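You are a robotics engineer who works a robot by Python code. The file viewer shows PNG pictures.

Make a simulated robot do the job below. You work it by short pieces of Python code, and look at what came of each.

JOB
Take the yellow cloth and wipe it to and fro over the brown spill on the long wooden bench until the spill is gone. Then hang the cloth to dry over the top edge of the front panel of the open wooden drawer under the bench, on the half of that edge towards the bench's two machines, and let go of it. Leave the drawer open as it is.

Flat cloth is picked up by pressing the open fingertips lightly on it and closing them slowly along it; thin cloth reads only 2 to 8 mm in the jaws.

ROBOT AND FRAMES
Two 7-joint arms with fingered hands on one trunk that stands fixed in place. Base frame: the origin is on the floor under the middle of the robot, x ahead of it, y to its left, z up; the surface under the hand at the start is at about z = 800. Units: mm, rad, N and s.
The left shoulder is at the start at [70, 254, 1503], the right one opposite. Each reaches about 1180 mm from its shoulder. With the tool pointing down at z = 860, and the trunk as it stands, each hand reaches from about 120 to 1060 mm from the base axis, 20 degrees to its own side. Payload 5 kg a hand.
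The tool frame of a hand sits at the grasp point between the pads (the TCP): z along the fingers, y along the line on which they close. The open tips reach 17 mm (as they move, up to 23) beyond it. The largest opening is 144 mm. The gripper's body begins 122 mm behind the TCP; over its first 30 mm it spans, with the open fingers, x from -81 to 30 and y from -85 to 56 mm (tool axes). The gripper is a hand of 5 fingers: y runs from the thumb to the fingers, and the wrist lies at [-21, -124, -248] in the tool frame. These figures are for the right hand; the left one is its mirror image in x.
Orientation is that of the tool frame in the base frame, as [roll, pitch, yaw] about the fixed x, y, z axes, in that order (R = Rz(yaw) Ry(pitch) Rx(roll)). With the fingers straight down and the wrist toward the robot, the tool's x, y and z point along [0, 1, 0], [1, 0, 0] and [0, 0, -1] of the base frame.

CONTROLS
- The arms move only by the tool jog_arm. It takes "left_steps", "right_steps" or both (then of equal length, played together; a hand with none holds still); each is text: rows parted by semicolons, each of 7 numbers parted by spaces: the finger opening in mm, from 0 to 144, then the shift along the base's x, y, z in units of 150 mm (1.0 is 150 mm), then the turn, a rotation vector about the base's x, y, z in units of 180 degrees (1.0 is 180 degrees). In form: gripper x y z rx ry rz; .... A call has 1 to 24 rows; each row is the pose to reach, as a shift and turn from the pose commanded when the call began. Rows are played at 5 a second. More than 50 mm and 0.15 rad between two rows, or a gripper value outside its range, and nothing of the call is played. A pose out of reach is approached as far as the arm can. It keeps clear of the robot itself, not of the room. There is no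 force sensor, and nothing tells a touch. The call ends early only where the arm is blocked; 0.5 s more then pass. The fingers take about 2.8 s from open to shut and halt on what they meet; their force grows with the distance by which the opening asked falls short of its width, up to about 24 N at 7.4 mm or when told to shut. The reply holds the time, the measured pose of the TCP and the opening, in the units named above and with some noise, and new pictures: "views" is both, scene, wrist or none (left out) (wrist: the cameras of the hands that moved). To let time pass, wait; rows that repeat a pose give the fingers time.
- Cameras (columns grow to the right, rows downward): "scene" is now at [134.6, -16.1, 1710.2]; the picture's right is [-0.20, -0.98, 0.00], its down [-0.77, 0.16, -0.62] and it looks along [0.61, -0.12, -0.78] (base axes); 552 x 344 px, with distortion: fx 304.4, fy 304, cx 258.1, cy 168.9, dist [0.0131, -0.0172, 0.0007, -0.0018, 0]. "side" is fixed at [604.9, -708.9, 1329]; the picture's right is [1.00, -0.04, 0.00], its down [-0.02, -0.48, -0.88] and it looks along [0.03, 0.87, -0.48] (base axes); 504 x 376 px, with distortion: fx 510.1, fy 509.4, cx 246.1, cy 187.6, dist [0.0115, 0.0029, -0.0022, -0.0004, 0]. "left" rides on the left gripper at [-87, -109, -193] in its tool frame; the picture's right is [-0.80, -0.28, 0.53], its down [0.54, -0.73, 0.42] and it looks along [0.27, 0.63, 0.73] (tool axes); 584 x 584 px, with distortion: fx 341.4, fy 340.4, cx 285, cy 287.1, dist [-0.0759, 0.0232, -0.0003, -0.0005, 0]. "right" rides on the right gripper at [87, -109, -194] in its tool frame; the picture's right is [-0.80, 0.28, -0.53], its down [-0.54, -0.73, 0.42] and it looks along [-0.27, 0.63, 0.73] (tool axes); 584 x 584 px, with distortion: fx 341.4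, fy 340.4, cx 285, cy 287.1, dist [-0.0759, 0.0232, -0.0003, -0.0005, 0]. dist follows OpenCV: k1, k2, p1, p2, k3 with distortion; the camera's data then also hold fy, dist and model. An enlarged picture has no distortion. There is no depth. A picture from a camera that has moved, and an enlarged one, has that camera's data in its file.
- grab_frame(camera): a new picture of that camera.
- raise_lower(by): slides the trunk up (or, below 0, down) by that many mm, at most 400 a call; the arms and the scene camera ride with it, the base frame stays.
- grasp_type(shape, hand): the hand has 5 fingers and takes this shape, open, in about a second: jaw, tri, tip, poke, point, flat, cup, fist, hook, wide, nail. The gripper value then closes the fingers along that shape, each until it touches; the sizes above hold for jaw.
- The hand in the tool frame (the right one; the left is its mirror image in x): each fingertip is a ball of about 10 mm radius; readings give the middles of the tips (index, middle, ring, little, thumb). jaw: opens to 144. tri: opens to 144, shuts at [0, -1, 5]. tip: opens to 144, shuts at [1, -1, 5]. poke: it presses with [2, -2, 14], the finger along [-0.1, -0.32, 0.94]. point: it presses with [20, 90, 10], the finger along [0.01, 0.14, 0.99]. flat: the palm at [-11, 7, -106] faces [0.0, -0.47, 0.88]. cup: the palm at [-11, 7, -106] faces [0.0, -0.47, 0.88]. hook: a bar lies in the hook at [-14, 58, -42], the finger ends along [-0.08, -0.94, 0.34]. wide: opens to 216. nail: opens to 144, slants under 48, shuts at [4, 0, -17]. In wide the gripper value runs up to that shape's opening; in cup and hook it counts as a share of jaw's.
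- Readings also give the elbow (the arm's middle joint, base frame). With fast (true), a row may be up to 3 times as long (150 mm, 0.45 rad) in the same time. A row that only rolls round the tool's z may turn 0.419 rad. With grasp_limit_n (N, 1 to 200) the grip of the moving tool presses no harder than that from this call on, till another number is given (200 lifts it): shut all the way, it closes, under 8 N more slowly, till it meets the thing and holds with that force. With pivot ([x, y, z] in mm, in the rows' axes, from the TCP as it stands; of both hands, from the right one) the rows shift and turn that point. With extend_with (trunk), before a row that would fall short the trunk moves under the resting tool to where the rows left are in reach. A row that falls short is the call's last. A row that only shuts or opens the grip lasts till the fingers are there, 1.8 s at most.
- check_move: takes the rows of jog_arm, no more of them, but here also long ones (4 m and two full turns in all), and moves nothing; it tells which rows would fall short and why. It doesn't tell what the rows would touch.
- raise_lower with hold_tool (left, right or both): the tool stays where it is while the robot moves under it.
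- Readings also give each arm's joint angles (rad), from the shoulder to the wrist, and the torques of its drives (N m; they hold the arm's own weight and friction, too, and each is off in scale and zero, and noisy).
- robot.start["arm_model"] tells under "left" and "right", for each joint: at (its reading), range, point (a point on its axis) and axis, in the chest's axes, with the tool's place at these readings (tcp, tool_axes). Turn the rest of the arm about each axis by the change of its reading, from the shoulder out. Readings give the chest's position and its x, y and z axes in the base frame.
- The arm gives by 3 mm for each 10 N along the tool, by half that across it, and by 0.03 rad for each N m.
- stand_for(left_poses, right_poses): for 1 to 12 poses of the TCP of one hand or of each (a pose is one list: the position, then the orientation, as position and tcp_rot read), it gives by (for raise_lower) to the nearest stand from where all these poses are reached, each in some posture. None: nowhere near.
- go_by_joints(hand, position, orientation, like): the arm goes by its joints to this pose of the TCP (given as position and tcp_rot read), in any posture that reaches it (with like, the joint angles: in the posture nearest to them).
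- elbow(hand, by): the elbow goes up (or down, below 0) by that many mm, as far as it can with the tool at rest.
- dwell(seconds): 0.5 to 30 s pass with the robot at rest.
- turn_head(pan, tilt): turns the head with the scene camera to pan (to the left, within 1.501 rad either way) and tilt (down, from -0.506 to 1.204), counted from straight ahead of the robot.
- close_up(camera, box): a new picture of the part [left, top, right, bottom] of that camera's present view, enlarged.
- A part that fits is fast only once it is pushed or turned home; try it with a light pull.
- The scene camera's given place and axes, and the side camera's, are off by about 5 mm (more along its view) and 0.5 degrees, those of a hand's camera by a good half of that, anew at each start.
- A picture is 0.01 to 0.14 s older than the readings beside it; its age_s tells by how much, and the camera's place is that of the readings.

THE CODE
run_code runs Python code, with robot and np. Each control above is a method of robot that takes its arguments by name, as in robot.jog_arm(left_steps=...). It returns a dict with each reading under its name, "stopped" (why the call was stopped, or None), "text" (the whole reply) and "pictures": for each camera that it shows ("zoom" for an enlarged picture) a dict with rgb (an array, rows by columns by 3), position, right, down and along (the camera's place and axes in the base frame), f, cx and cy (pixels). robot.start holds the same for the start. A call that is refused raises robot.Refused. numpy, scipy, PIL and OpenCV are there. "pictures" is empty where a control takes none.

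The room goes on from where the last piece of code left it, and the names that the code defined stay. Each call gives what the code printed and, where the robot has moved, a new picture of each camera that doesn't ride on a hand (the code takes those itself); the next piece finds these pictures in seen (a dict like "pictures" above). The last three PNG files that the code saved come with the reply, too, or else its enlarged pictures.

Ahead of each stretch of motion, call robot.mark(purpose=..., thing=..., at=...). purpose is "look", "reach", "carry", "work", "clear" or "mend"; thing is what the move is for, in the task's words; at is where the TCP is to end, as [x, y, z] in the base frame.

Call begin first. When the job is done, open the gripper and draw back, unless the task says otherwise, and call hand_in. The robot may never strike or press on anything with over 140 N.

Request:
begin()

```text
The code runs in /workdir/runs/start0.
time: 0.0
left_position: [625.4, 301.7, 983.0]
left_tcp_rot: [-3.141, -0.001, 1.571]
left_grip_width: 143.5
left_shape: jaw
left_fingertips: [[-8.6, 81.2, 5.8], [16.3, 81.9, 6.3], [39.1, 82.8, 0.1], [60.7, 79.9, -25.1], [-0.1, -83.5, 2.6]]
left_joint angles: [0.007, 0.374, -0.082, 2.103, 0.248, -1.414, 0.257]
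left_joint torques: [17.38, 7.43, 8.75, 16.21, -0.9, 2.16, 0.04]
left_elbow: [106.0, 422.3, 1067.1]
right_position: [795.4, -248.8, 1035.1]
right_tcp_rot: [-3.139, 0.001, 1.57]
right_grip_width: 143.9
right_shape: jaw
right_fingertips: [[8.8, 81.3, 5.0], [-16.6, 82.2, 5.7], [-39.4, 81.7, 0.4], [-61.2, 80.0, -25.9], [0.1, -83.1, 2.9]]
right_joint angles: [0.887, 0.799, -1.107, 1.744, -2.538, 1.166, -2.21]
right_joint torques: [37.63, 15.23, 20.51, 4.21, -1.93, -0.95, 0.1]
right_elbow: [352.1, -566.7, 1294.2]
trunk travel left (down, up): [-601.0, 339.0]
chest position: [7.6, -1.4, 1504.4]
chest axes: [[1.0, -0.0002, -0.0047], [0.0002, 1.0, 0.0003], [0.0047, -0.0003, 1.0]]
head pan, tilt: [-0.201, 0.895]
at 0 s; pictures: scene, side
```

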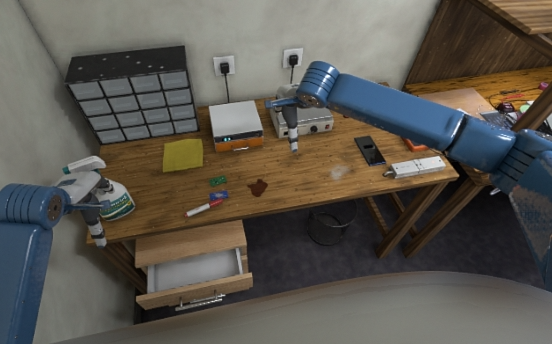

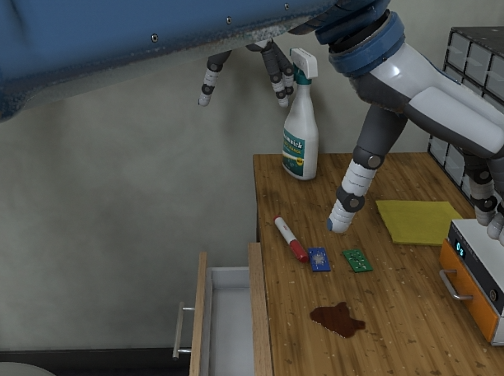

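```python
import numpy as np, cv2, json
from PIL import Image
print(robot.start.keys())
for k,v in robot.start['pictures'].items():
    print(k,{a:(b if a!='rgb' else b.shape) for a,b in v.items()})
print(robot.start['arm_model'])
def save(p,name,scale=1):
    im=Image.fromarray(np.array(p['rgb']).astype(np.uint8))
    if scale!=1: im=im.resize((int(im.width*scale),int(im.height*scale)),Image.LANCZOS)
    im.save(name)
S0=robot.start['pictures']['scene']; D0=robot.start['pictures']['side']
r=robot.close_up(camera='scene',box=[120,110,300,220]); z1=r['pictures']['zoom']; save(z1,'z1.png')
r=robot.close_up(camera='scene',box=[110,210,290,330]); z2=r['pictures']['zoom']; save(z2,'z2.png')
r=robot.close_up(camera='side',box=[150,176,504,376]); z3=r['pictures']['zoom']; save(z3,'z3.png')
for z in (z1,z2,z3): print({a:(b if a!='rgb' else b.shape) for a,b in z.items()})
```

```text
dict_keys(['stopped', 'text', 'time', 'left_position', 'left_tcp_rot', 'left_grip_width', 'left_shape', 'left_fingertips', 'left_joint angles', 'left_joint torques', 'left_elbow', 'right_position', 'right_tcp_rot', 'right_grip_width', 'right_shape', 'right_fingertips', 'right_joint angles', 'right_joint torques', 'right_elbow', 'trunk travel left (down, up)', 'chest position', 'chest axes', 'head pan, tilt', 'pictures', 'arm_model'])
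scene {'position': array([ 134.6,  -16.1, 1710.2]), 'right': array([-1.988e-01, -9.800e-01,  6.000e-04]), 'down': array([-0.7683,  0.1554, -0.621 ]), 'along': array([ 0.6085, -0.1239, -0.7838]), 'f': 304.4, 'cx': 258.1, 'cy': 168.9, 'fy': 304.0, 'dist': array([ 0.0131, -0.0172,  0.0007, -0.0018,  0.    ]), 'model': 'radial', 'age_s': 0.034, 'rgb': (344, 552, 3)}
right {'position': array([ 686.7, -161.6, 1230. ]), 'right': array([ 0.284 , -0.7958,  0.5349]), 'down': array([-0.7261, -0.5428, -0.422 ]), 'along': array([ 0.6262, -0.2686, -0.732 ]), 'f': 341.4, 'cx': 285.0, 'cy': 287.1, 'fy': 340.4, 'dist': array([-0.0759,  0.0232, -0.0003, -0.0005,  0.    ]), 'model': 'radial', 'age_s': 0.047, 'rgb': (584, 584, 3)}
left {'position': array([ 516.5,  216.6, 1175.6]), 'right': array([-0.2851, -0.7959, -0.5341]), 'down': array([-0.7262,  0.543 , -0.4216]), 'along': array([ 0.6256,  0.2677, -0.7328]), 'f': 341.4, 'cx': 285.0, 'cy': 287.1, 'fy': 340.4, 'dist': array([-0.0759,  0.0232, -0.0003, -0.0005,  0.    ]), 'model': 'radial', 'age_s': 0.049, 'rgb': (584, 584, 3)}
side {'position': array([ 604.9, -708.9, 1329. ]), 'right': array([ 0.9993, -0.0369,  0.    ]), 'down': array([-0.0178, -0.4834, -0.8752]), 'along': array([ 0.0323,  0.8746, -0.4838]), 'f': 510.1, 'cx': 246.1, 'cy': 187.6, 'fy': 509.4, 'dist': array([ 0.0115,  0.0029, -0.0022, -0.0004,  0.    ]), 'model': 'radial', 'age_s': 0.065, 'rgb': (376, 504, 3)}
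{'left': {'at': [0.00646, 0.37385, -0.08151, 2.10312, 0.24819, -1.41284, 0.25639], 'range': [[-1.15192, 2.96706], [-0.40143, 2.56563], [-2.56563, 2.56563], [0.03491, 2.51327], [-2.86234, 2.86234], [-2.00713, 2.00713], [-3.00197, 3.00197]], 'point': [[62.9, 172.1, 0.7], [62.9, 254.2, 0.7], [64.3, 305.4, -130.0], [102.8, 422.3, -435.7], [238.9, 397.4, -401.1], [489.7, 323.8, -267.0], [523.2, 323.8, -310.7]], 'axis': [[0.0, -1.0, 0.0003], [0.9999, 0.0, 0.0112], [-0.0104, -0.365, 0.931], [-0.0773, -0.9279, -0.3647], [-0.8538, 0.2505, -0.4565], [-0.2014, -0.9673, -0.1541], [-0.6084, 0.0003, 0.7936]], 'slides': [False, False, False, False, False, False, False], 'tcp': [616.1, 302.4, -514.2], 'tool_axes': [[0.0001, 1.0, -0.0002], [1.0, -0.0001, 0.0083], [0.0083, -0.0002, -1.0]]}, 'right': {'at': [0.88663, 0.79936, -1.10636, 1.74393, -2.53736, 1.16658, -2.21028], 'range': [[-1.15192, 2.96706], [-0.40143, 2.56563], [-2.56563, 2.56563], [0.03491, 2.51327], [-2.86234, 2.86234], [-2.00713, 2.00713], [-3.00197, 3.00197]], 'point': [[62.9, -171.2, 0.8], [62.9, -253.3, 0.8], [139.0, -353.9, -60.7], [344.1, -566.9, -206.0], [460.9, -486.1, -218.5], [659.2, -269.4, -212.2], [692.7, -269.4, -255.8]], 'axis': [[0.0, -1.0, 0.0003], [-0.6284, -0.0002, -0.7779], [0.5423, -0.7171, -0.4378], [0.3121, -0.3119, 0.8974], [0.675, 0.7375, 0.0216], [-0.6366, 0.597, -0.4881], [0.6083, -0.0002, -0.7937]], 'slides': [False, False, False, False, False, False, False], 'tcp': [785.5, -248.2, -459.4], 'tool_axes': [[0.0004, 1.0, 0.0], [1.0, -0.0004, 0.0081], [0.0081, 0.0, -1.0]]}}
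{'position': array([ 134.6,  -16.1, 1710.2]), 'right': array([-1.988e-01, -9.800e-01,  6.000e-04]), 'down': array([-0.7683,  0.1554, -0.621 ]), 'along': array([ 0.6085, -0.1239, -0.7838]), 'f': 936.5, 'cx': 423.0, 'cy': 185.2, 'age_s': 0.034, 'rgb': (347, 552, 3)}
{'position': array([ 134.6,  -16.1, 1710.2]), 'right': array([-1.988e-01, -9.800e-01,  6.000e-04]), 'down': array([-0.7683,  0.1554, -0.621 ]), 'along': array([ 0.6085, -0.1239, -0.7838]), 'f': 880.3, 'cx': 442.7, 'cy': -118.5, 'age_s': 0.034, 'rgb': (347, 552, 3)}
{'position': array([ 604.9, -708.9, 1329. ]), 'right': array([ 0.9993, -0.0369,  0.    ]), 'down': array([-0.0178, -0.4834, -0.8752]), 'along': array([ 0.0323,  0.8746, -0.4838]), 'f': 727.3, 'cx': 136.9, 'cy': 99.4, 'age_s': 0.065, 'rgb': (376, 504, 3)}
at 0 s; pictures: z1.png, z2.png, z3.png
```

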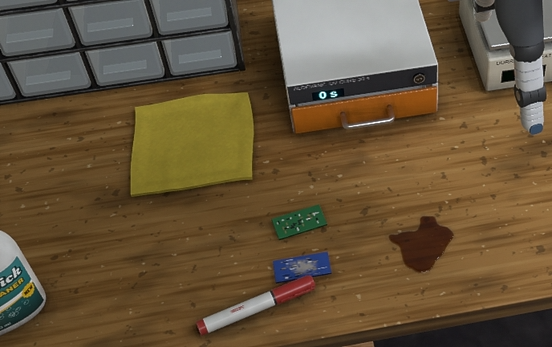

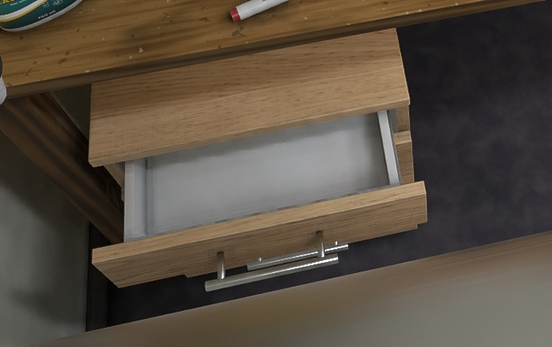

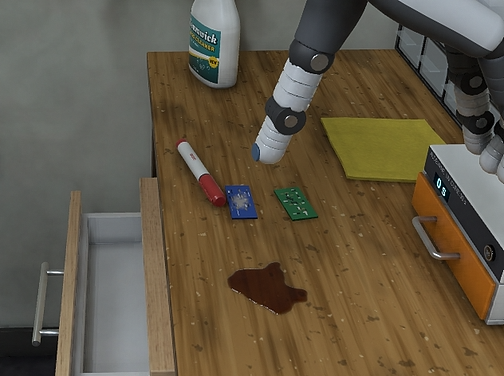

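```python
def ray(p,u,v):
    fy=p.get('fy',p['f'])
    if 'dist' in p:
        K=np.array([[p['f'],0,p['cx']],[0,fy,p['cy']],[0,0,1]])
        x,y=cv2.undistortPoints(np.array([[[u,v]]],float),K,np.array(p['dist'],float))[0,0]
    else:
        x=(u-p['cx'])/p['f']; y=(v-p['cy'])/fy
    d=x*np.array(p['right'])+y*np.array(p['down'])+np.array(p['along'])
    return np.array(p['position'],float), d/np.linalg.norm(d)
def onz(p,u,v,z):
    o,d=ray(p,u,v); return o+d*(z-o[2])/d[2]
def tri(*obs):
    A=np.zeros((3,3)); b=np.zeros(3); rs=[]
    for p,u,v in obs:
        o,d=ray(p,u,v); M=np.eye(3)-np.outer(d,d); A+=M; b+=M@o; rs.append((o,M))
    X=np.linalg.solve(A,b)
    return X.round(1), [round(float(np.linalg.norm(M@(X-o))),1) for o,M in rs]
def proj(p,X):
    d=np.array(X,float)-p['position']
    x=d@p['right']/(d@p['along']); y=d@p['down']/(d@p['along'])
    if 'dist' in p:
        k1,k2,p1,p2,k3=p['dist']; r2=x*x+y*y; f=1+k1*r2+k2*r2*r2+k3*r2**3
        x,y=x*f+2*p1*x*y+p2*(r2+2*x*x), y*f+p1*(r2+2*y*y)+2*p2*x*y
    return np.array([p['f']*x+p['cx'], p.get('fy',p['f'])*y+p['cy']])
print('cloth near-left', tri((z1,131,195),(z3,321,118)))
print('cloth near-right', tri((z1,253,180),(z3,347,178)))
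print('cloth far-left', tri((z1,136,107),(z3,425,120)))
print('green', tri((z1,299,222),(z3,296,203)))
print('blue', tri((z1,302,267),(z3,241,202)))
print('spill tip', tri((z1,428,216),(z3,306,295)))
print('drawer front left top', tri((z2,93,249),(z3,80,191)))
print('cab top left', tri((z2,89,163),(z3,141,178)))
for n,(u,v) in dict(nl=(131,195),nr=(253,180),fl=(136,107),fr=(249,93)).items(): print(n,onz(z1,u,v,800).round())
L0=robot.start['pictures']['left']; R0=robot.start['pictures']['right']
save(L0,'l0.png',1.5); save(R0,'r0.png',1.5)
```

```text
cloth near-left (array([906.8, 197.5, 790.3]), [1.0, 1.0])
cloth near-right (array([901.2,  46.8, 789.7]), [1.1, 1.1])
cloth far-left (array([1058.7,  189.8,  788.6]), [0.5, 0.5])
green (array([824.3,  -2.3, 789.4]), [0.8, 0.8])
blue (array([757.9,   1.9, 789.8]), [0.5, 0.5])
spill tip (array([ 799.7, -157.9,  790.9]), [0.3, 0.3])
drawer front left top (array([541.2, 349.4, 558.1]), [1.6, 1.6])
cab top left (array([648.3, 353.5, 579. ]), [3.9, 3.9])
nl [897. 195. 800.]
nr [891.  46. 800.]
fl [1047.  187.  800.]
fr [1043.   38.  800.]
at 0 s; pictures: l0.png, r0.png
```

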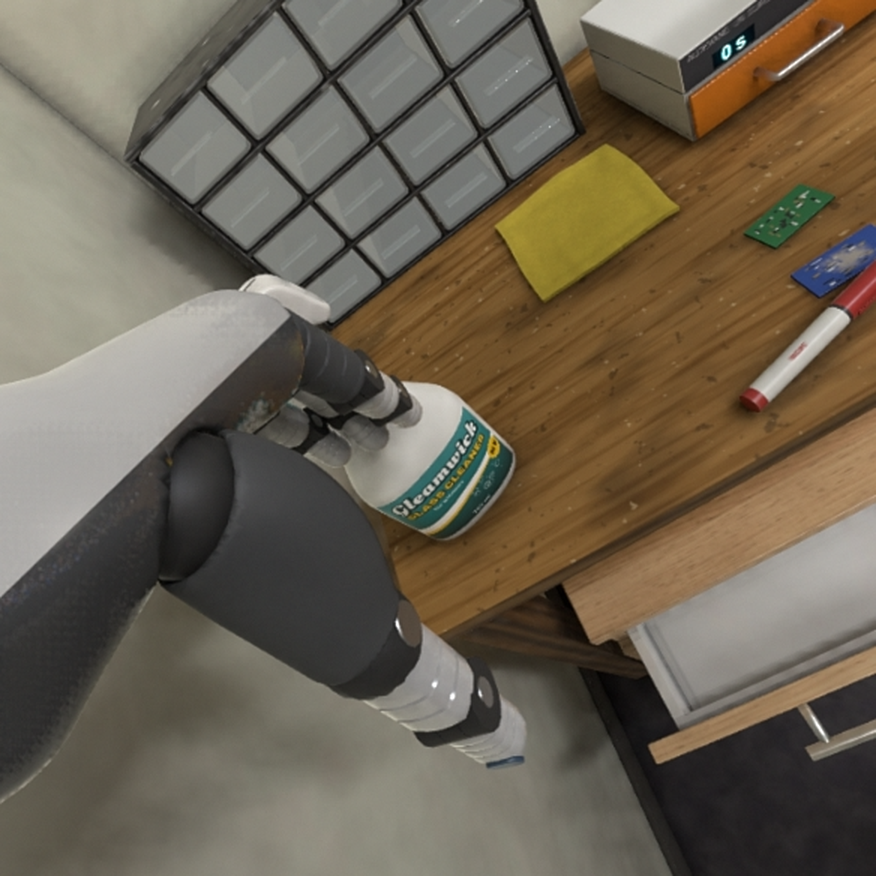

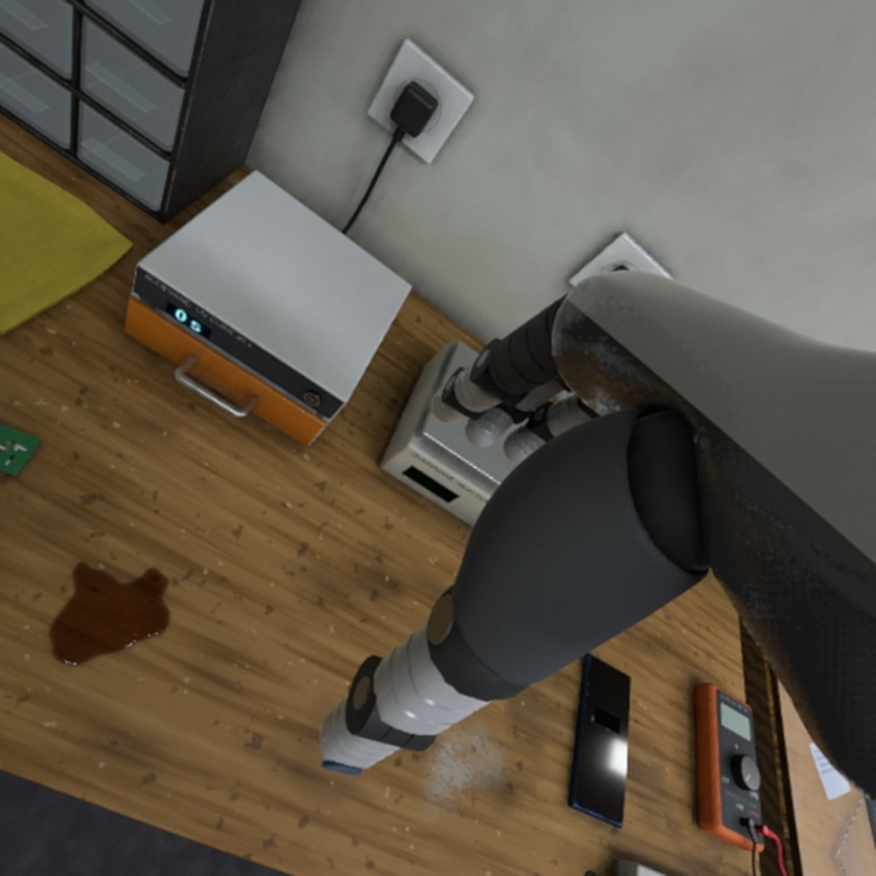

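```python
def zoom(cam,box,name=None):
    z=robot.close_up(camera=cam,box=box)['pictures']['zoom']
    if name: save(z,name)
    return z
zl=zoom('left',[310,70,470,230],'a.png')
zs=zoom('side',[360,180,480,270],'b.png')
zr=zoom('right',[0,340,140,480],'c.png')
```

```text
at 0 s; pictures: a.png, b.png, c.png
```

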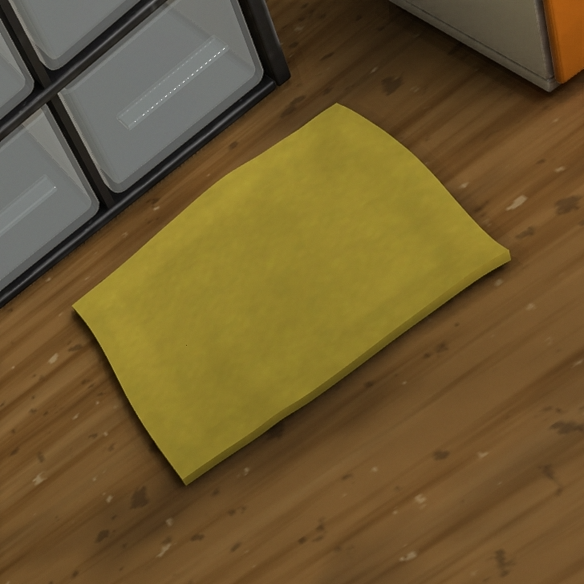

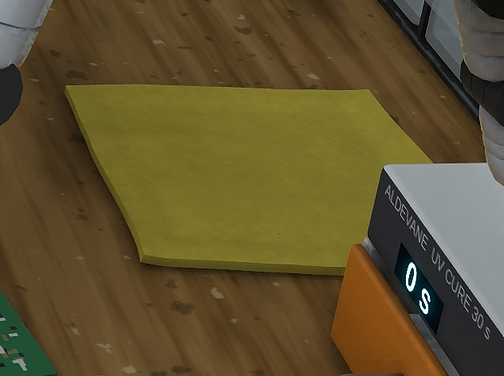

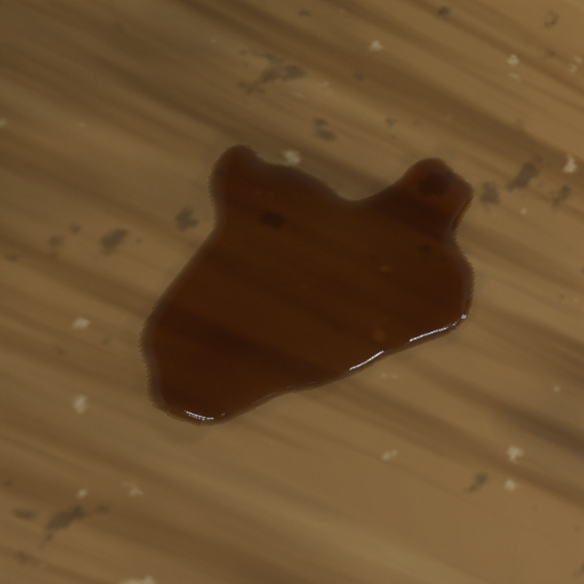

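```python
print('nl top', tri((zl,184,477),(zs,65,86)))
print('nr top', tri((zl,509,250),(zs,140,256)))
print('nr bot', tri((zl,510,260),(zs,140,263)))
print('fl top', tri((zl,73,305),(zs,369,90)))
print('fr top', tri((zl,337,103),(R0,131/1.5,245/1.5)), tri((zl,337,103),(z1,249,93)))
print('UV corner', tri((zl,551,91),(R0,126/1.5,331/1.5)), tri((zl,551,91),(z1,296,134)))
for z in (785,789):
    print([onz(zr,u,v,z).round()[:2].tolist() for u,v in [(238,146),(430,158),(470,190),(470,310),(205,422),(150,395),(143,340)]])
print('spill', tri((zr,450,168),(z3,306,295)), tri((zr,450,168),(z1,428,216)))
zd=zoom('scene',[200,255,270,305],'a.png')
ze=zoom('side',[160,236,300,376],'b.png')
zf=zoom('left',[400,330,584,514],'c.png')
```

```text
nl top (array([902.8, 188.8, 794.4]), [2.3, 2.3])
nr top (array([896.3,  38.8, 797.8]), [1.8, 1.8])
nr bot (array([896.7,  39.3, 793.3]), [2.4, 2.4])
fl top (array([1052.8,  181. ,  793.6]), [1.9, 1.9])
fr top (array([1034.6,   34.3,  802.8]), [0.6, 0.6]) (array([1033.1,   36.3,  806.2]), [2.7, 2.7])
UV corner (array([953.4, -18.9, 799.2]), [0.4, 0.4]) (array([950.9, -16. , 804. ]), [1.8, 1.8])
[[772.0, -109.0], [792.0, -154.0], [789.0, -169.0], [760.0, -188.0], [711.0, -146.0], [712.0, -131.0], [722.0, -121.0]]
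[[772.0, -110.0], [791.0, -154.0], [788.0, -169.0], [759.0, -187.0], [711.0, -146.0], [711.0, -131.0], [722.0, -121.0]]
spill (array([ 794.2, -160.8,  793. ]), [4.2, 4.2]) (array([ 787.5, -157.9,  807. ]), [2.6, 2.6])
at 0 s; pictures: a.png, b.png, c.png
```

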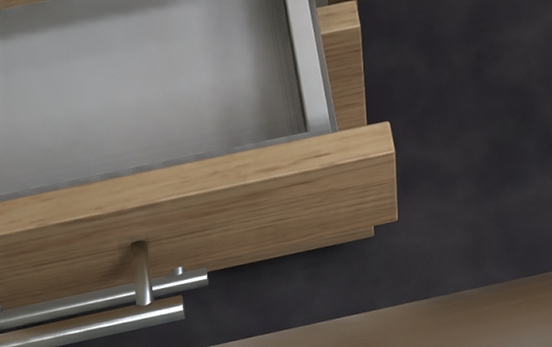

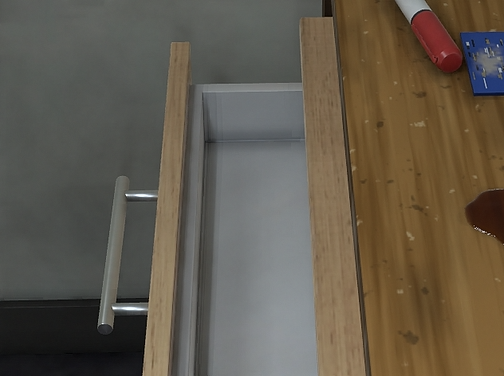

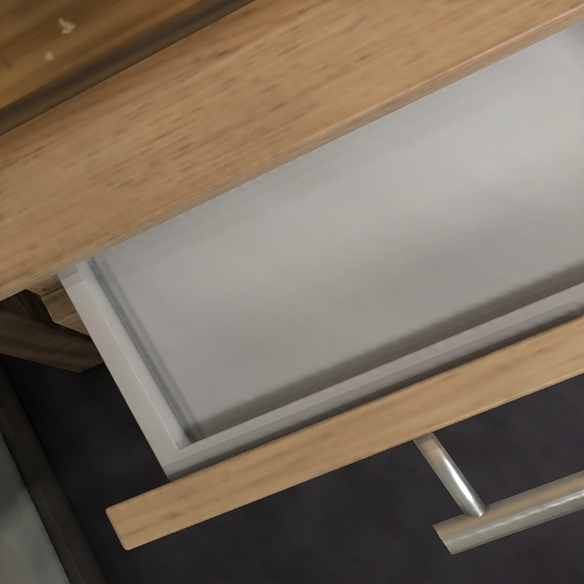

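```python
print('panel left inner', tri((zf,107,509),(ze,190,42)), tri((zf,107,509),(z2,93,249)), tri((zf,107,509),(ze,190,42),(z2,93,249)))
print('panel left outer', tri((zf,127,549),(ze,171,42)), tri((zf,127,549),(z2,93,263)), tri((zf,127,549),(ze,171,42),(z2,93,263)))
print('cab top left', tri((L0,591/1.5,643/1.5),(ze,300,18)))
print('handle left', tri((zf,442,539),(ze,123,180)), tri((zf,442,539),(z2,206,286)))
print('handle right', tri((zd,185,306),(ze,105,327)))
for z in (558,565,572):
    print(z,[onz(zd,u,v,z).round().tolist() for u,v in [(388,122),(395,150),(0,202),(0,235)]], [onz(z2,u,v,z).round().tolist() for u,v in [(93,249),(93,263),(424,181),(426,194)]])
    print(z,[onz(ze,u,v,z).round().tolist() for u,v in [(190,42),(171,42),(168,375),(143,375)]])
print('bench edge',[onz(ze,u,v,790).round().tolist() for u,v in [(333,0),(370,375)]],[onz(z2,u,v,790).round().tolist() for u,v in [(8,88),(490,0)]])
print('pen',[onz(z1,u,v,797).round().tolist() for u,v in [(198,327),(314,283)]])
print('blue',[onz(z1,u,v,790).round().tolist() for u,v in [(273,261),(328,252),(331,273),(275,283)]])
print('green',[onz(z1,u,v,790).round().tolist() for u,v in [(272,217),(320,205),(326,227),(277,240)]])
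print('UV',[onz(z1,u,v,790).round().tolist() for u,v in [(296,134),(437,112)]], tri((z1,347,125),(z3,417,222)),tri((z1,393,118),(z3,438,256)))
print('org', [onz(z1,u,v,790).round().tolist() for u,v in [(0,104),(245,70)]])
print('org top', tri((S0,68,81),(L0,126/1.5,160/1.5)))
print('bottle', onz(S0,118,210,790), tri((S0,105,163),(D0,312,60)))
zg=zoom('scene',[240,70,420,200],'a.png')
zh=zoom('scene',[40,40,220,260],'b.png')
```

```text
panel left inner (array([538.7, 344.4, 562.3]), [6.0, 6.0]) (array([532. , 340.8, 580.3]), [0.8, 0.8]) (array([538.6, 346.1, 561.2]), [6.2, 6.1, 1.5])
panel left outer (array([521.1, 344.2, 563.1]), [5.8, 5.8]) (array([515.2, 340.6, 579.9]), [0.4, 0.4]) (array([521. , 345.4, 562.4]), [5.9, 5.8, 1.1])
cab top left (array([643.8, 347.5, 584. ]), [5.0, 5.0])
handle left (array([481.9, 218.4, 507. ]), [5.6, 5.6]) (array([477.3, 218. , 524. ]), [0.0, 0.0])
handle right (array([484.5,  51.9, 505.7]), [1.3, 1.3])
558 [[542.0, -73.0, 558.0], [526.0, -74.0, 558.0], [541.0, 139.0, 558.0], [523.0, 140.0, 558.0]] [[540.0, 349.0, 558.0], [522.0, 348.0, 558.0], [541.0, -74.0, 558.0], [524.0, -74.0, 558.0]]
558 [[544.0, 351.0, 558.0], [526.0, 352.0, 558.0], [541.0, -41.0, 558.0], [523.0, -40.0, 558.0]]
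565 [[539.0, -73.0, 565.0], [524.0, -74.0, 565.0], [538.0, 138.0, 565.0], [521.0, 139.0, 565.0]] [[537.0, 346.0, 565.0], [520.0, 346.0, 565.0], [539.0, -74.0, 565.0], [522.0, -73.0, 565.0]]
565 [[545.0, 342.0, 565.0], [527.0, 342.0, 565.0], [541.0, -47.0, 565.0], [524.0, -46.0, 565.0]]
572 [[537.0, -72.0, 572.0], [521.0, -73.0, 572.0], [536.0, 137.0, 572.0], [519.0, 138.0, 572.0]] [[535.0, 344.0, 572.0], [518.0, 344.0, 572.0], [536.0, -74.0, 572.0], [519.0, -73.0, 572.0]]
572 [[545.0, 332.0, 572.0], [528.0, 333.0, 572.0], [542.0, -53.0, 572.0], [525.0, -52.0, 572.0]]
bench edge [[660.0, 78.0, 790.0], [659.0, -245.0, 790.0]] [[656.0, 376.0, 790.0], [659.0, -181.0, 790.0]]
pen [[696.0, 124.0, 797.0], [728.0, -9.0, 797.0]]
blue [[772.0, 34.0, 790.0], [772.0, -31.0, 790.0], [742.0, -30.0, 790.0], [741.0, 35.0, 790.0]]
green [[837.0, 29.0, 790.0], [844.0, -31.0, 790.0], [809.0, -34.0, 790.0], [802.0, 27.0, 790.0]]
UV [[966.0, -15.0, 790.0], [968.0, -205.0, 790.0]] (array([939.2, -81.2, 820.9]), [0.8, 0.8]) (array([ 937.9, -140.5,  823.3]), [0.3, 0.3])
org [[1099.0, 369.0, 790.0], [1098.0, 40.0, 790.0]]
org top (array([1112.2,  438.9, 1089.5]), [3.6, 3.6])
bottle [766.95778795 350.74922282 790.        ] (array([ 765.8,  298.2, 1051.8]), [10.7, 10.7])
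at 0 s; pictures: a.png, b.png
```

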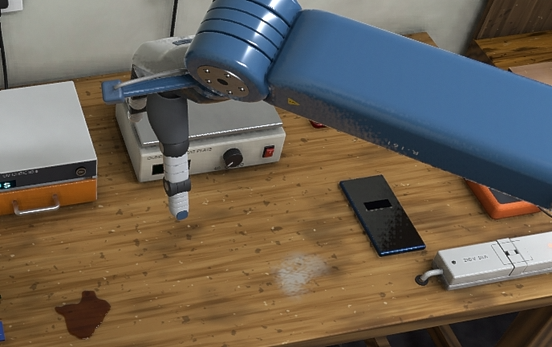

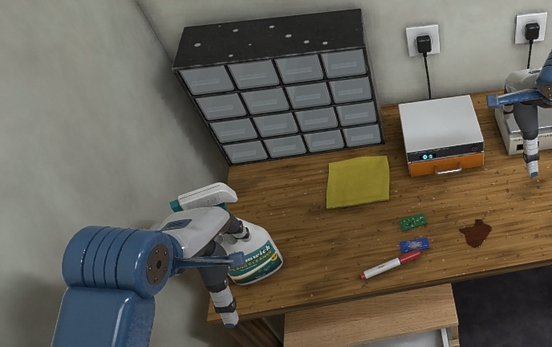

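```python
def projN(p,X):
    d=np.asarray(X,float)-p['position']
    w=d@p['along']; x=d@p['right']/w; y=d@p['down']/w
    if 'dist' in p:
        k1,k2,p1,p2,k3=p['dist']; r2=x*x+y*y; f=1+k1*r2+k2*r2*r2+k3*r2**3
        x,y=x*f+2*p1*x*y+p2*(r2+2*x*x), y*f+p1*(r2+2*y*y)+2*p2*x*y
    return np.stack([p['f']*x+p['cx'], p.get('fy',p['f'])*y+p['cy']],-1)
def ortho(p,z,x0=640,x1=1120,y0=-520,y1=380,s=1.0):
    xs=np.arange(x1,x0,-s); ys=np.arange(y1,y0,-s)
    XX,YY=np.meshgrid(xs,ys,indexing='ij')
    uv=projN(p,np.stack([XX,YY,np.full_like(XX,z)],-1)).astype(np.float32)
    im=cv2.remap(np.asarray(p['rgb']).astype(np.uint8),uv[...,0],uv[...,1],cv2.INTER_CUBIC,borderValue=0)
    h,w=p['rgb'].shape[:2]
    m=(uv[...,0]>2)&(uv[...,0]<w-3)&(uv[...,1]>2)&(uv[...,1]<h-3)
    return im,m
def mosaic(ps,z,**k):
    out=None
    for p in ps:
        im,m=ortho(p,z,**k)
        if out is None: out=np.zeros_like(im); M=np.zeros(m.shape,bool)
        out[m]=im[m]; M|=m
    return out,M
Z={}
Z['scene']=[zoom('scene',[x,y,x+110,y+69]) for x in (100,190,280) for y in (120,175)]
Z['side']=[zoom('side',[x,y,x+150,y+112]) for x in (245,354) for y in (150,260)]
Z['left']=[zoom('left',[x,y,x+190,y+190]) for x in (230,394) for y in (40,200)]
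Z['right']=[zoom('right',[x,y,x+200,y+200]) for x in (0,180) for y in (200,384)]+[zoom('right',[0,60,200,260])]
MO={k:mosaic(v,794) for k,v in Z.items()}
Image.fromarray(np.vstack([MO['scene'][0],MO['side'][0]])).save('a.png')
Image.fromarray(np.vstack([MO['left'][0],MO['right'][0]])).save('b.png')
```

```text
at 0 s; pictures: a.png, b.png
```

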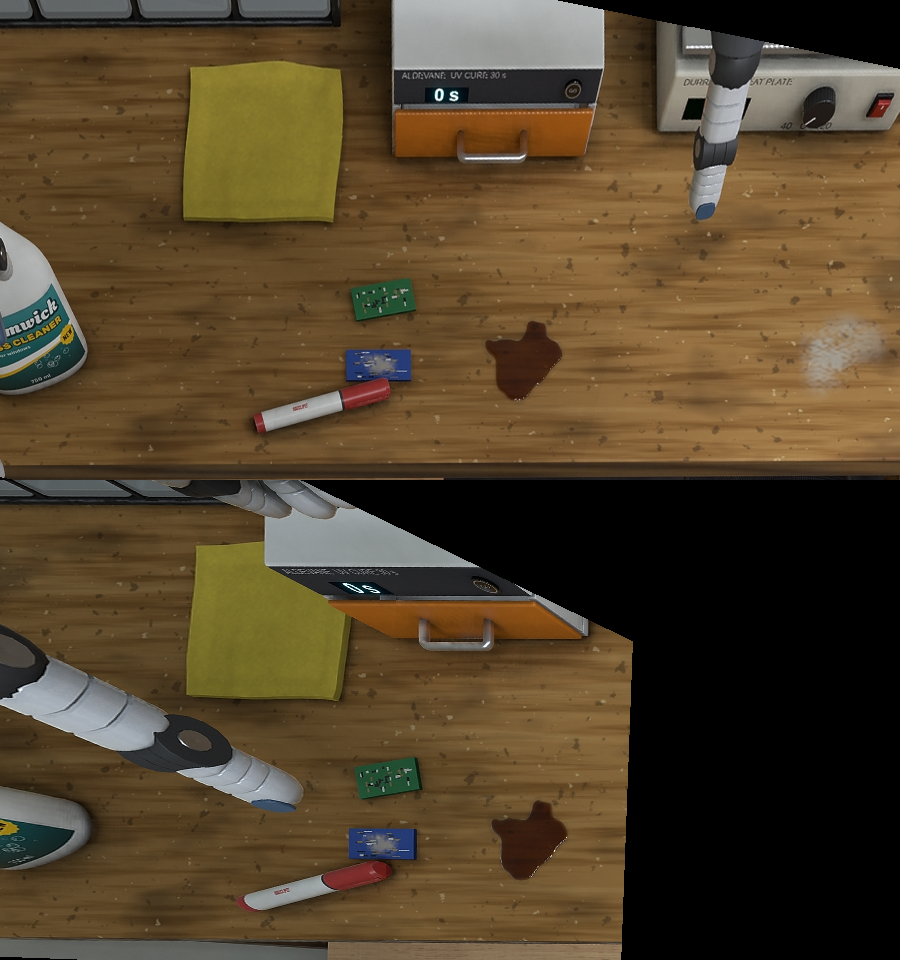

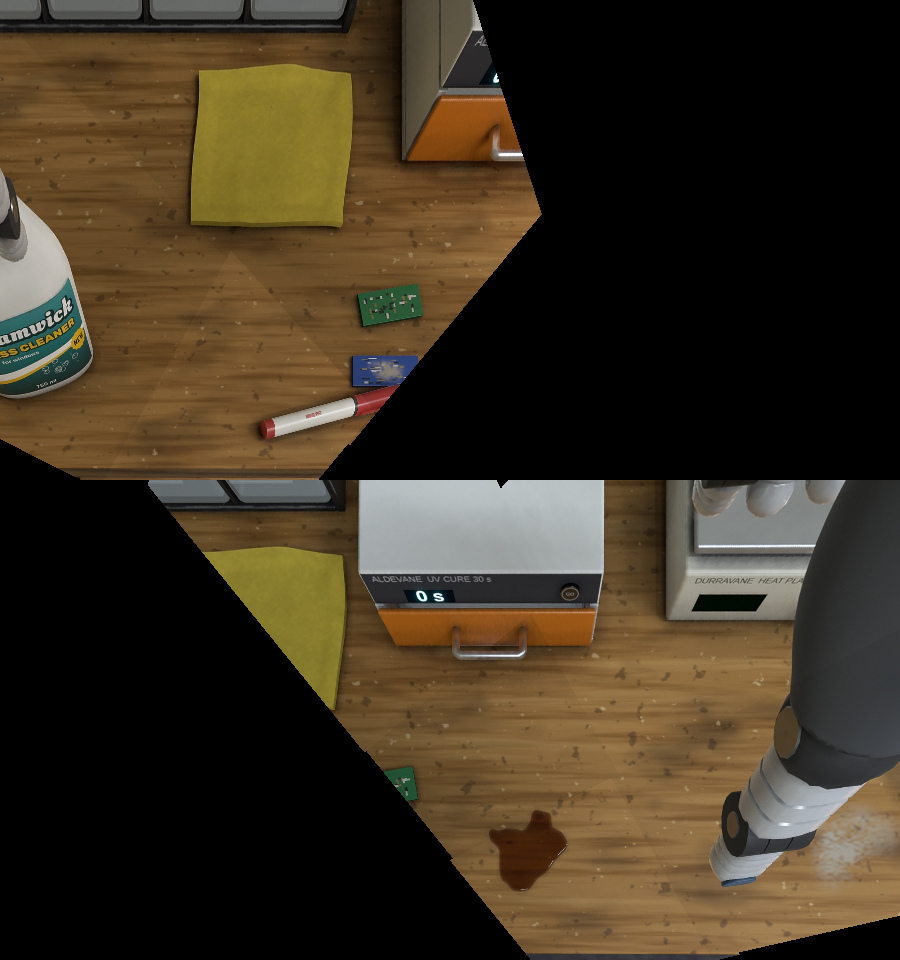

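```python
from scipy.optimize import least_squares
from scipy.spatial.transform import Rotation as Rot
def hp(im):
    g=cv2.cvtColor(im,cv2.COLOR_RGB2GRAY).astype(np.float32)
    g=np.log(g+10)
    return cv2.GaussianBlur(g,(0,0),1.0)-cv2.GaussianBlur(g,(0,0),5)
def wood(im):
    f=cv2.GaussianBlur(im,(0,0),2).astype(float)
    return (f[...,0]>1.15*f[...,1])&(f[...,1]>1.25*f[...,2])&(f[...,0]<1.7*f[...,1])&(f[...,0]>50)
def match(A,B,h=20,s=18,step=25,x1=1120,y1=380,z=794):
    a,b=hp(A[0]),hp(B[0]); ma=A[1]&wood(A[0]); mb=B[1]&wood(B[0]); out=[]
    for i in range(h+s,a.shape[0]-h-s,step):
        for j in range(h+s,a.shape[1]-h-s,step):
            if ma[i-h:i+h+1,j-h:j+h+1].mean()<0.995 or not B[1][i-h-10:i+h+11,j-h-10:j+h+11].all(): continue
            c=cv2.matchTemplate(b[i-h-s:i+h+s+1,j-h-s:j+h+s+1],a[i-h:i+h+1,j-h:j+h+1],cv2.TM_CCOEFF_NORMED)
            _,mx,_,(u,v)=cv2.minMaxLoc(c)
            if mx<0.8 or u in(0,2*s) or v in (0,2*s): continue
            du=0.5*(c[v,u-1]-c[v,u+1])/(c[v,u-1]-2*c[v,u]+c[v,u+1]); dv=0.5*(c[v-1,u]-c[v+1,u])/(c[v-1,u]-2*c[v,u]+c[v+1,u])
            out.append(([x1-i,y1-j,z],[x1-(i+v-s+dv),y1-(j+u-s+du),z]))
    return np.array(out)
cams=['scene','side','left','right']
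MT={}
for i,a in enumerate(cams):
    for b in cams[i+1:]:
        m=match(MO[a],MO[b]); 
        if len(m): MT[a,b]=m; print(a,b,len(m),np.median(m[:,1]-m[:,0],0).round(1))
P0={k:Z[k][0]['position'] for k in cams}
print(P0)
def campar(x,k):
    i=cams.index(k); return x[6*i:6*i+3],Rot.from_rotvec(x[6*i+3:6*i+6]).as_matrix()
def corr(p,k,x):
    t,R=campar(x,k); q=dict(p); q['position']=p['position']+t
    for a in('right','down','along'): q[a]=R@p[a]
    return q
extra=[[('left',zf,107,509),('side',ze,190,42),('scene',z2,93,249)],
       [('left',zf,127,549),('side',ze,171,42),('scene',z2,93,263)],
       [('scene',zd,185,306),('side',ze,105,327)],
       [('left',zf,442,539),('side',ze,123,180),('scene',z2,206,286)]]
def res(x):
    r=[]
    for (a,b),m in MT.items():
        pts=[]
        for k,X in((a,m[:,0]),(b,m[:,1])):
            t,R=campar(x,k); d=(X-P0[k])@R.T; o=P0[k]+t
            pts.append(o+d*((x[24]-o[2])/d[:,2])[:,None])
        r.append(((pts[0]-pts[1])[:,:2]/0.7).ravel())
    for e in extra:
        A=np.zeros((3,3)); bb=np.zeros(3); rs=[]
        for k,p,u,v in e:
            o,d=ray(corr(p,k,x),u,v); M=np.eye(3)-np.outer(d,d); A+=M; bb+=M@o; rs.append((o,M))
        X=np.linalg.solve(A,bb)
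        for o,M in rs: r.append(M@(X-o)/1.0)
    for i,k in enumerate(cams):
        s=1 if i<2 else 0.55
        t=x[6*i:6*i+3]; al=Z[k][0]['along']
        tt=t-al*(t@al)*0.4
        r.append(tt/(3.5*s)); r.append(x[6*i+3:6*i+6]/(0.006*s))
    return np.concatenate(r)
x0=np.zeros(25); x0[24]=794
sol=least_squares(res,x0,loss='soft_l1',f_scale=2,x_scale=np.array(([1]*3+[.002]*3)*4+[1]))
XS=sol.x
print(XS[:24].reshape(4,6).round(4),XS[24], np.sqrt(np.mean(sol.fun**2)))
print('sd z',np.sqrt(np.linalg.inv(sol.jac.T@sol.jac)[24,24]))
for e in extra: print(tri(*[(corr(p,k,XS),u,v) for k,p,u,v in e]))
```

```text
scene side 142 [ 2.5 -7.7  0. ]
scene left 128 [-4.6 -5.8  0. ]
scene right 102 [-8.8 -6.3  0. ]
side left 69 [-8.3  4.1  0. ]
side right 45 [-8.4  2.1  0. ]
left right 11 [-0.6  2.4  0. ]
{'scene': array([ 134.6,  -16.1, 1710.2]), 'side': array([ 604.9, -708.9, 1329. ]), 'left': array([ 516.5,  216.6, 1175.6]), 'right': array([ 686.7, -161.6, 1230. ])}
[[-7.4200e-01  1.7022e+00 -5.4110e-01 -2.0000e-03  8.0000e-04 -7.3000e-03]
 [-4.6477e+00  3.7915e+00  1.3178e+00  3.8000e-03 -1.7000e-03  7.2000e-03]
 [-1.1160e-01 -2.3228e+00  2.6183e+00 -1.0000e-04 -2.8000e-03  4.0000e-04]
 [ 2.3180e+00 -2.6360e-01 -4.3854e+00  3.3000e-03 -2.1000e-03  2.7000e-03]] 802.3002487986817 1.088849270374772
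sd z 3.03188070722813
(array([534. , 339.1, 576.2]), [0.1, 0.5, 0.4])
(array([516.7, 338.6, 577. ]), [0.3, 0.2, 0.5])
(array([478. ,  47.6, 521.3]), [0.8, 0.8])
(array([478.5, 215.6, 519.3]), [0.1, 0.2, 0.3])
at 0 s; pictures: none, as the robot has not moved
```

```python
def res2(x): return np.concatenate([res(x),[(x[24]-800)/3]])
sol=least_squares(res2,XS,loss='soft_l1',f_scale=2,x_scale=np.array(([1]*3+[.002]*3)*4+[1])); XS=sol.x; print(XS[24])
C=lambda p,k: corr(p,k,XS)
for e in extra: print(tri(*[(C(p,k),u,v) for k,p,u,v in e]))
print('nl top', tri((C(zl,'left'),184,477),(C(zs,'side'),65,86)))
print('nr top', tri((C(zl,'left'),509,250),(C(zs,'side'),140,256)))
print('nr bot', tri((C(zl,'left'),510,260),(C(zs,'side'),140,263)))
print('fl top', tri((C(zl,'left'),73,305),(C(zs,'side'),369,90)))
print('fr top', tri((C(zl,'left'),337,103),(C(R0,'right'),131/1.5,245/1.5)))
print('spill',[onz(C(zr,'right'),u,v,801).round()[:2].tolist() for u,v in [(238,146),(430,158),(470,190),(470,310),(205,422),(150,395),(143,340)]])
z=575
print([onz(C(zd,'scene'),u,v,z).round().tolist() for u,v in [(388,122),(395,150),(0,202),(0,235)]])
print([onz(C(ze,'side'),u,v,z).round().tolist() for u,v in [(190,42),(171,42),(168,375),(143,375)]])
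print('cab top left', tri((C(L0,'left'),591/1.5,643/1.5),(C(ze,'side'),300,18),(C(z2,'scene'),89,163)))
print('box top inner corner', tri((C(zf,'left'),179,449),(C(ze,'side'),203,92)))
print('box bottom inner corner', tri((C(zf,'left'),203,438),(C(ze,'side'),205,142)))
print('UV top corners', tri((C(L0,'left'),583/1.5,18/1.5),(C(R0,'right'),257/1.5,171/1.5)), tri((C(zs,'side'),385,165),(C(R0,'right'),138/1.5,265/1.5)))
print('org top', tri((C(S0,'scene'),68,81),(C(L0,'left'),126/1.5,160/1.5)))
zb1=zoom('scene',[50,145,150,230],'a.png'); zb2=zoom('side',[250,35,380,190],'b.png')
MC={k:mosaic([C(p,k) for p in v],801) for k,v in Z.items()}
im=MC['scene'][0].copy()
for x in range(650,1121,50):
    cv2.line(im,(0,1120-x),(900,1120-x),(255,255,255),1); cv2.putText(im,str(x),(0,1120-x-2),0,0.4,(255,255,0))
for y in range(-500,381,50):
    cv2.line(im,(380-y,0),(380-y,480),(255,255,255),1); cv2.putText(im,str(y),(380-y+2,470),0,0.4,(255,255,0))
Image.fromarray(cv2.addWeighted(im,0.5,MC['scene'][0],0.5,0)).resize((1350,720),Image.LANCZOS).save('c.png')
```

```text
801.1640872672087
(array([534.2, 339.7, 574.7]), [0.1, 0.5, 0.4])
(array([516.9, 339.2, 575.5]), [0.3, 0.2, 0.5])
(array([478. ,  47.7, 519.7]), [0.8, 0.8])
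(array([478.6, 216. , 517.7]), [0.1, 0.2, 0.3])
nl top (array([891.6, 187.3, 806.3]), [0.2, 0.2])
nr top (array([887.1,  40.5, 807.7]), [0.7, 0.7])
nr bot (array([887.4,  41. , 803.3]), [0.2, 0.2])
fl top (array([1039.1,  179.8,  805.7]), [0.2, 0.2])
fr top (array([1032.2,   33.1,  807.6]), [0.5, 0.5])
spill [[772.0, -110.0], [790.0, -153.0], [788.0, -167.0], [760.0, -185.0], [713.0, -145.0], [714.0, -131.0], [724.0, -122.0]]
[[533.0, -75.0, 575.0], [517.0, -76.0, 575.0], [533.0, 133.0, 575.0], [516.0, 134.0, 575.0]]
[[535.0, 340.0, 575.0], [517.0, 340.0, 575.0], [534.0, -47.0, 575.0], [517.0, -47.0, 575.0]]
cab top left (array([637.1, 341.9, 598. ]), [0.9, 0.7, 1.5])
box top inner corner (array([546.8, 297.9, 548.8]), [0.4, 0.4])
box bottom inner corner (array([548.5, 290.4, 496.6]), [0.8, 0.8])
UV top corners (array([1128.1,  -21.7,  890.3]), [0.8, 0.8]) (array([952.4, -20.2, 890.1]), [0.6, 0.6])
org top (array([1102.3,  430.2, 1094.5]), [6.5, 6.5])
at 0 s; pictures: a.png, b.png, c.png
```

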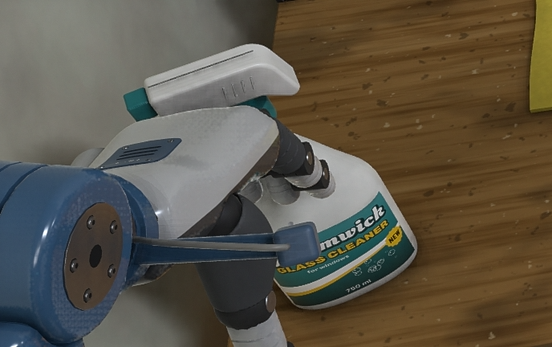

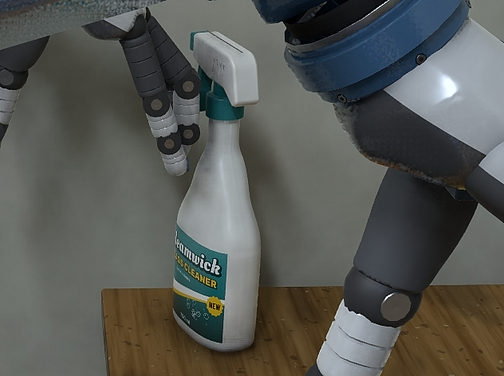

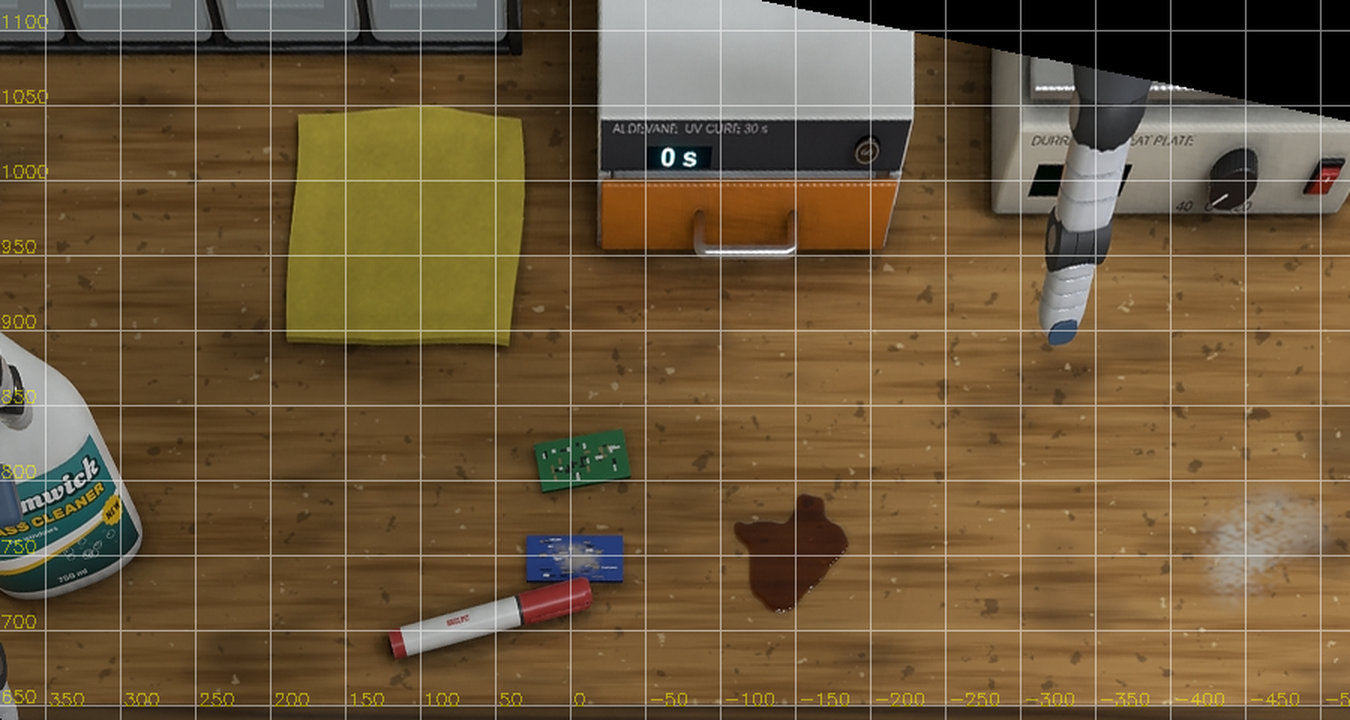

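```python
o=[-np.pi,0,np.pi/2]
poses=[[955,118,815]+o,[955,118,920]+o,[700,-160,815]+o,[810,-130,815]+o,[525,35,590]+o,[560,35,700]+o]
for h in ('right_poses','left_poses'):
    try:
        r=robot.stand_for(**{h:poses}); print(h,r['text'])
    except Exception as e: print(e)
def rowtxt(rows): return '; '.join(' '.join(f'{v:.5f}' for v in [r[0],r[1]/150,r[2]/150,r[3]/150,r[4]/np.pi,r[5]/np.pi,r[6]/np.pi]) for r in rows)
print(robot.check_move(right_steps=rowtxt([[60,160,367,-115,0,0,-0.04],[60,160,367,-220,0,0,-0.04]]))['text'])
print(robot.check_move(left_steps=rowtxt([[60,330,-200,-60,0,0,-0.04],[60,330,-200,-168,0,0,-0.04]]))['text'])
```

```text
right_poses by: -300.0
left_poses by: -300.0
right hand would fall short: row 2 (row 2: the arm is stretched; short by 100.0 mm and 0.0 rad; the last pose is in reach with the trunk moved by -100.0 mm; with extend_with the robot looks for a place from which the rows are in reach)
right fingertips at the last pose, as now bent (base frame): [[1035.0, 124.0, 812.0], [1035.0, 99.0, 811.0], [1036.0, 76.0, 817.0], [1032.0, 54.0, 843.0], [871.0, 122.0, 814.0]]
every row is in reach
left fingertips at the last pose, as now bent (base frame): [[1035.0, 90.0, 811.0], [1037.0, 115.0, 810.0], [1039.0, 138.0, 816.0], [1037.0, 160.0, 842.0], [871.0, 105.0, 813.0]]
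at 0 s; pictures: scene, side
```

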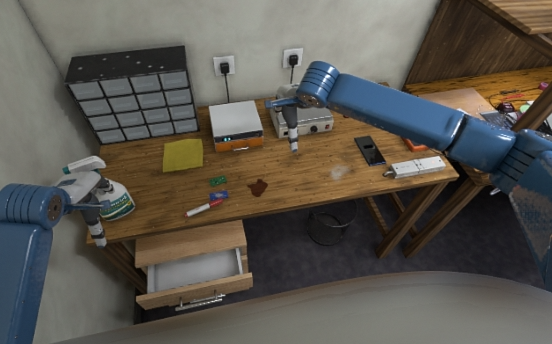

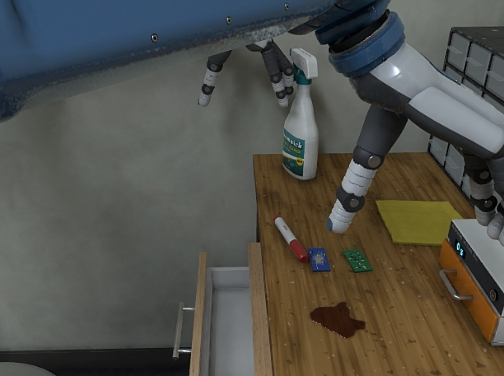

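```python
robot.mark(purpose='reach',thing='yellow cloth',at=[953,120,822])
r=robot.raise_lower(by=-200,hold_tool='both'); print(r['text'])
print(robot.check_move(right_steps=rowtxt([[60,135,300,-40,0,0,-0.04],[60,158,369,-115,0,0,-0.04],[60,158,369,-220,0,0,-0.04]]))['text'])
```

```text
time: 2.1
left_position: [626.5, 301.2, 982.9]
left_tcp_rot: [-3.141, -0.001, 1.571]
left_grip_width: 143.5
left_shape: jaw
left_fingertips: [[-8.6, 81.2, 5.8], [16.3, 81.9, 6.3], [39.1, 82.8, 0.1], [60.7, 79.9, -25.1], [-0.1, -83.5, 2.6]]
left_joint angles: [0.103, 0.393, -0.061, 2.203, 0.298, -1.602, 0.274]
left_joint torques: [19.48, 10.14, 8.37, 14.97, -0.87, 2.2, -0.03]
left_elbow: [149.0, 429.8, 996.8]
right_position: [795.9, -249.3, 1038.8]
right_tcp_rot: [-3.139, -0.001, 1.57]
right_grip_width: 143.9
right_shape: jaw
right_fingertips: [[8.8, 81.3, 5.0], [-16.6, 82.2, 5.7], [-39.4, 81.7, 0.4], [-60.3, 80.0, -27.4], [0.1, -83.1, 2.9]]
right_joint angles: [0.976, 0.824, -1.068, 1.813, -2.443, 1.279, -2.234]
right_joint torques: [36.55, 13.42, 20.88, 2.92, -1.75, -1.0, 0.27]
right_elbow: [362.7, -578.1, 1248.2]
trunk travel left (down, up): [-521.0, 419.0]
chest position: [6.9, -2.5, 1424.6]
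chest axes: [[1.0, 0.0001, -0.0052], [-0.0001, 1.0, 0.0008], [0.0052, -0.0008, 1.0]]
head pan, tilt: [-0.201, 0.895]
stopped: the arm was blocked; the commanded pose is now the measured one
right hand would fall short: row 3 (row 3: the arm is stretched; short by 16.0 mm and 0.0 rad; the last pose is in reach with the trunk moved by -50.0 mm; with extend_with the robot looks for a place from which the rows are in reach)
right fingertips at the last pose, as now bent (base frame): [[1033.0, 126.0, 813.0], [1033.0, 101.0, 812.0], [1033.0, 78.0, 818.0], [1029.0, 56.0, 845.0], [869.0, 124.0, 815.0]]
at 2 s; pictures: scene, side
```

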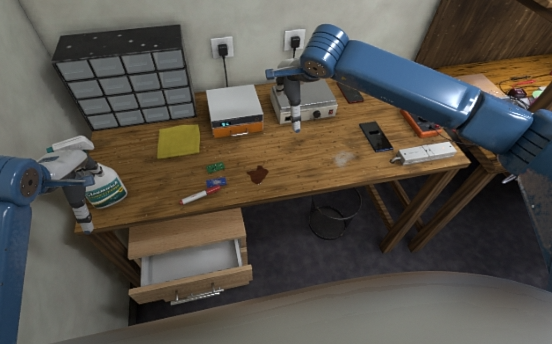

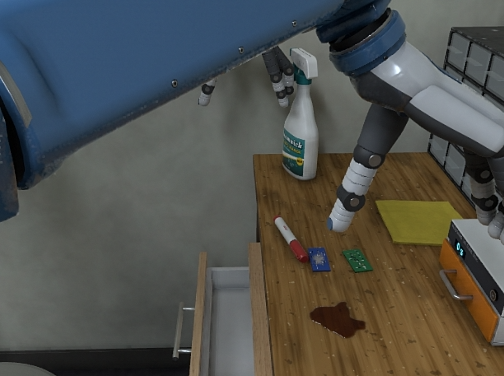

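```python
S1=seen['scene']; save(S1,'a.png',2)
print(S1['position'])
print('wall foot',[onz(C(z2,'scene'),u,v,0).round().tolist() for u,v in [(107,230),(107,325)]])
print('wall foot side',[onz(C(D0,'side'),u,v,0).round().tolist() for u,v in [(100,372),(180,371)]])
print('bench left end',onz(C(D0,'side'),254,154,801).round(),onz(C(D0,'side'),425,152,801).round())
za=zoom('scene',[400,0,552,260],'b.png')
zb=zoom('side',[0,0,300,260],'c.png')
```

```text
[ 134.9  -16.9 1631.4]
wall foot [[766.0, 494.0, 0.0], [599.0, 490.0, 0.0]]
wall foot side [[161.0, 479.0, 0.0], [421.0, 475.0, 0.0]]
bench left end [654. 430. 801.] [1078.  430.  801.]
at 2 s; pictures: a.png, b.png, c.png
```

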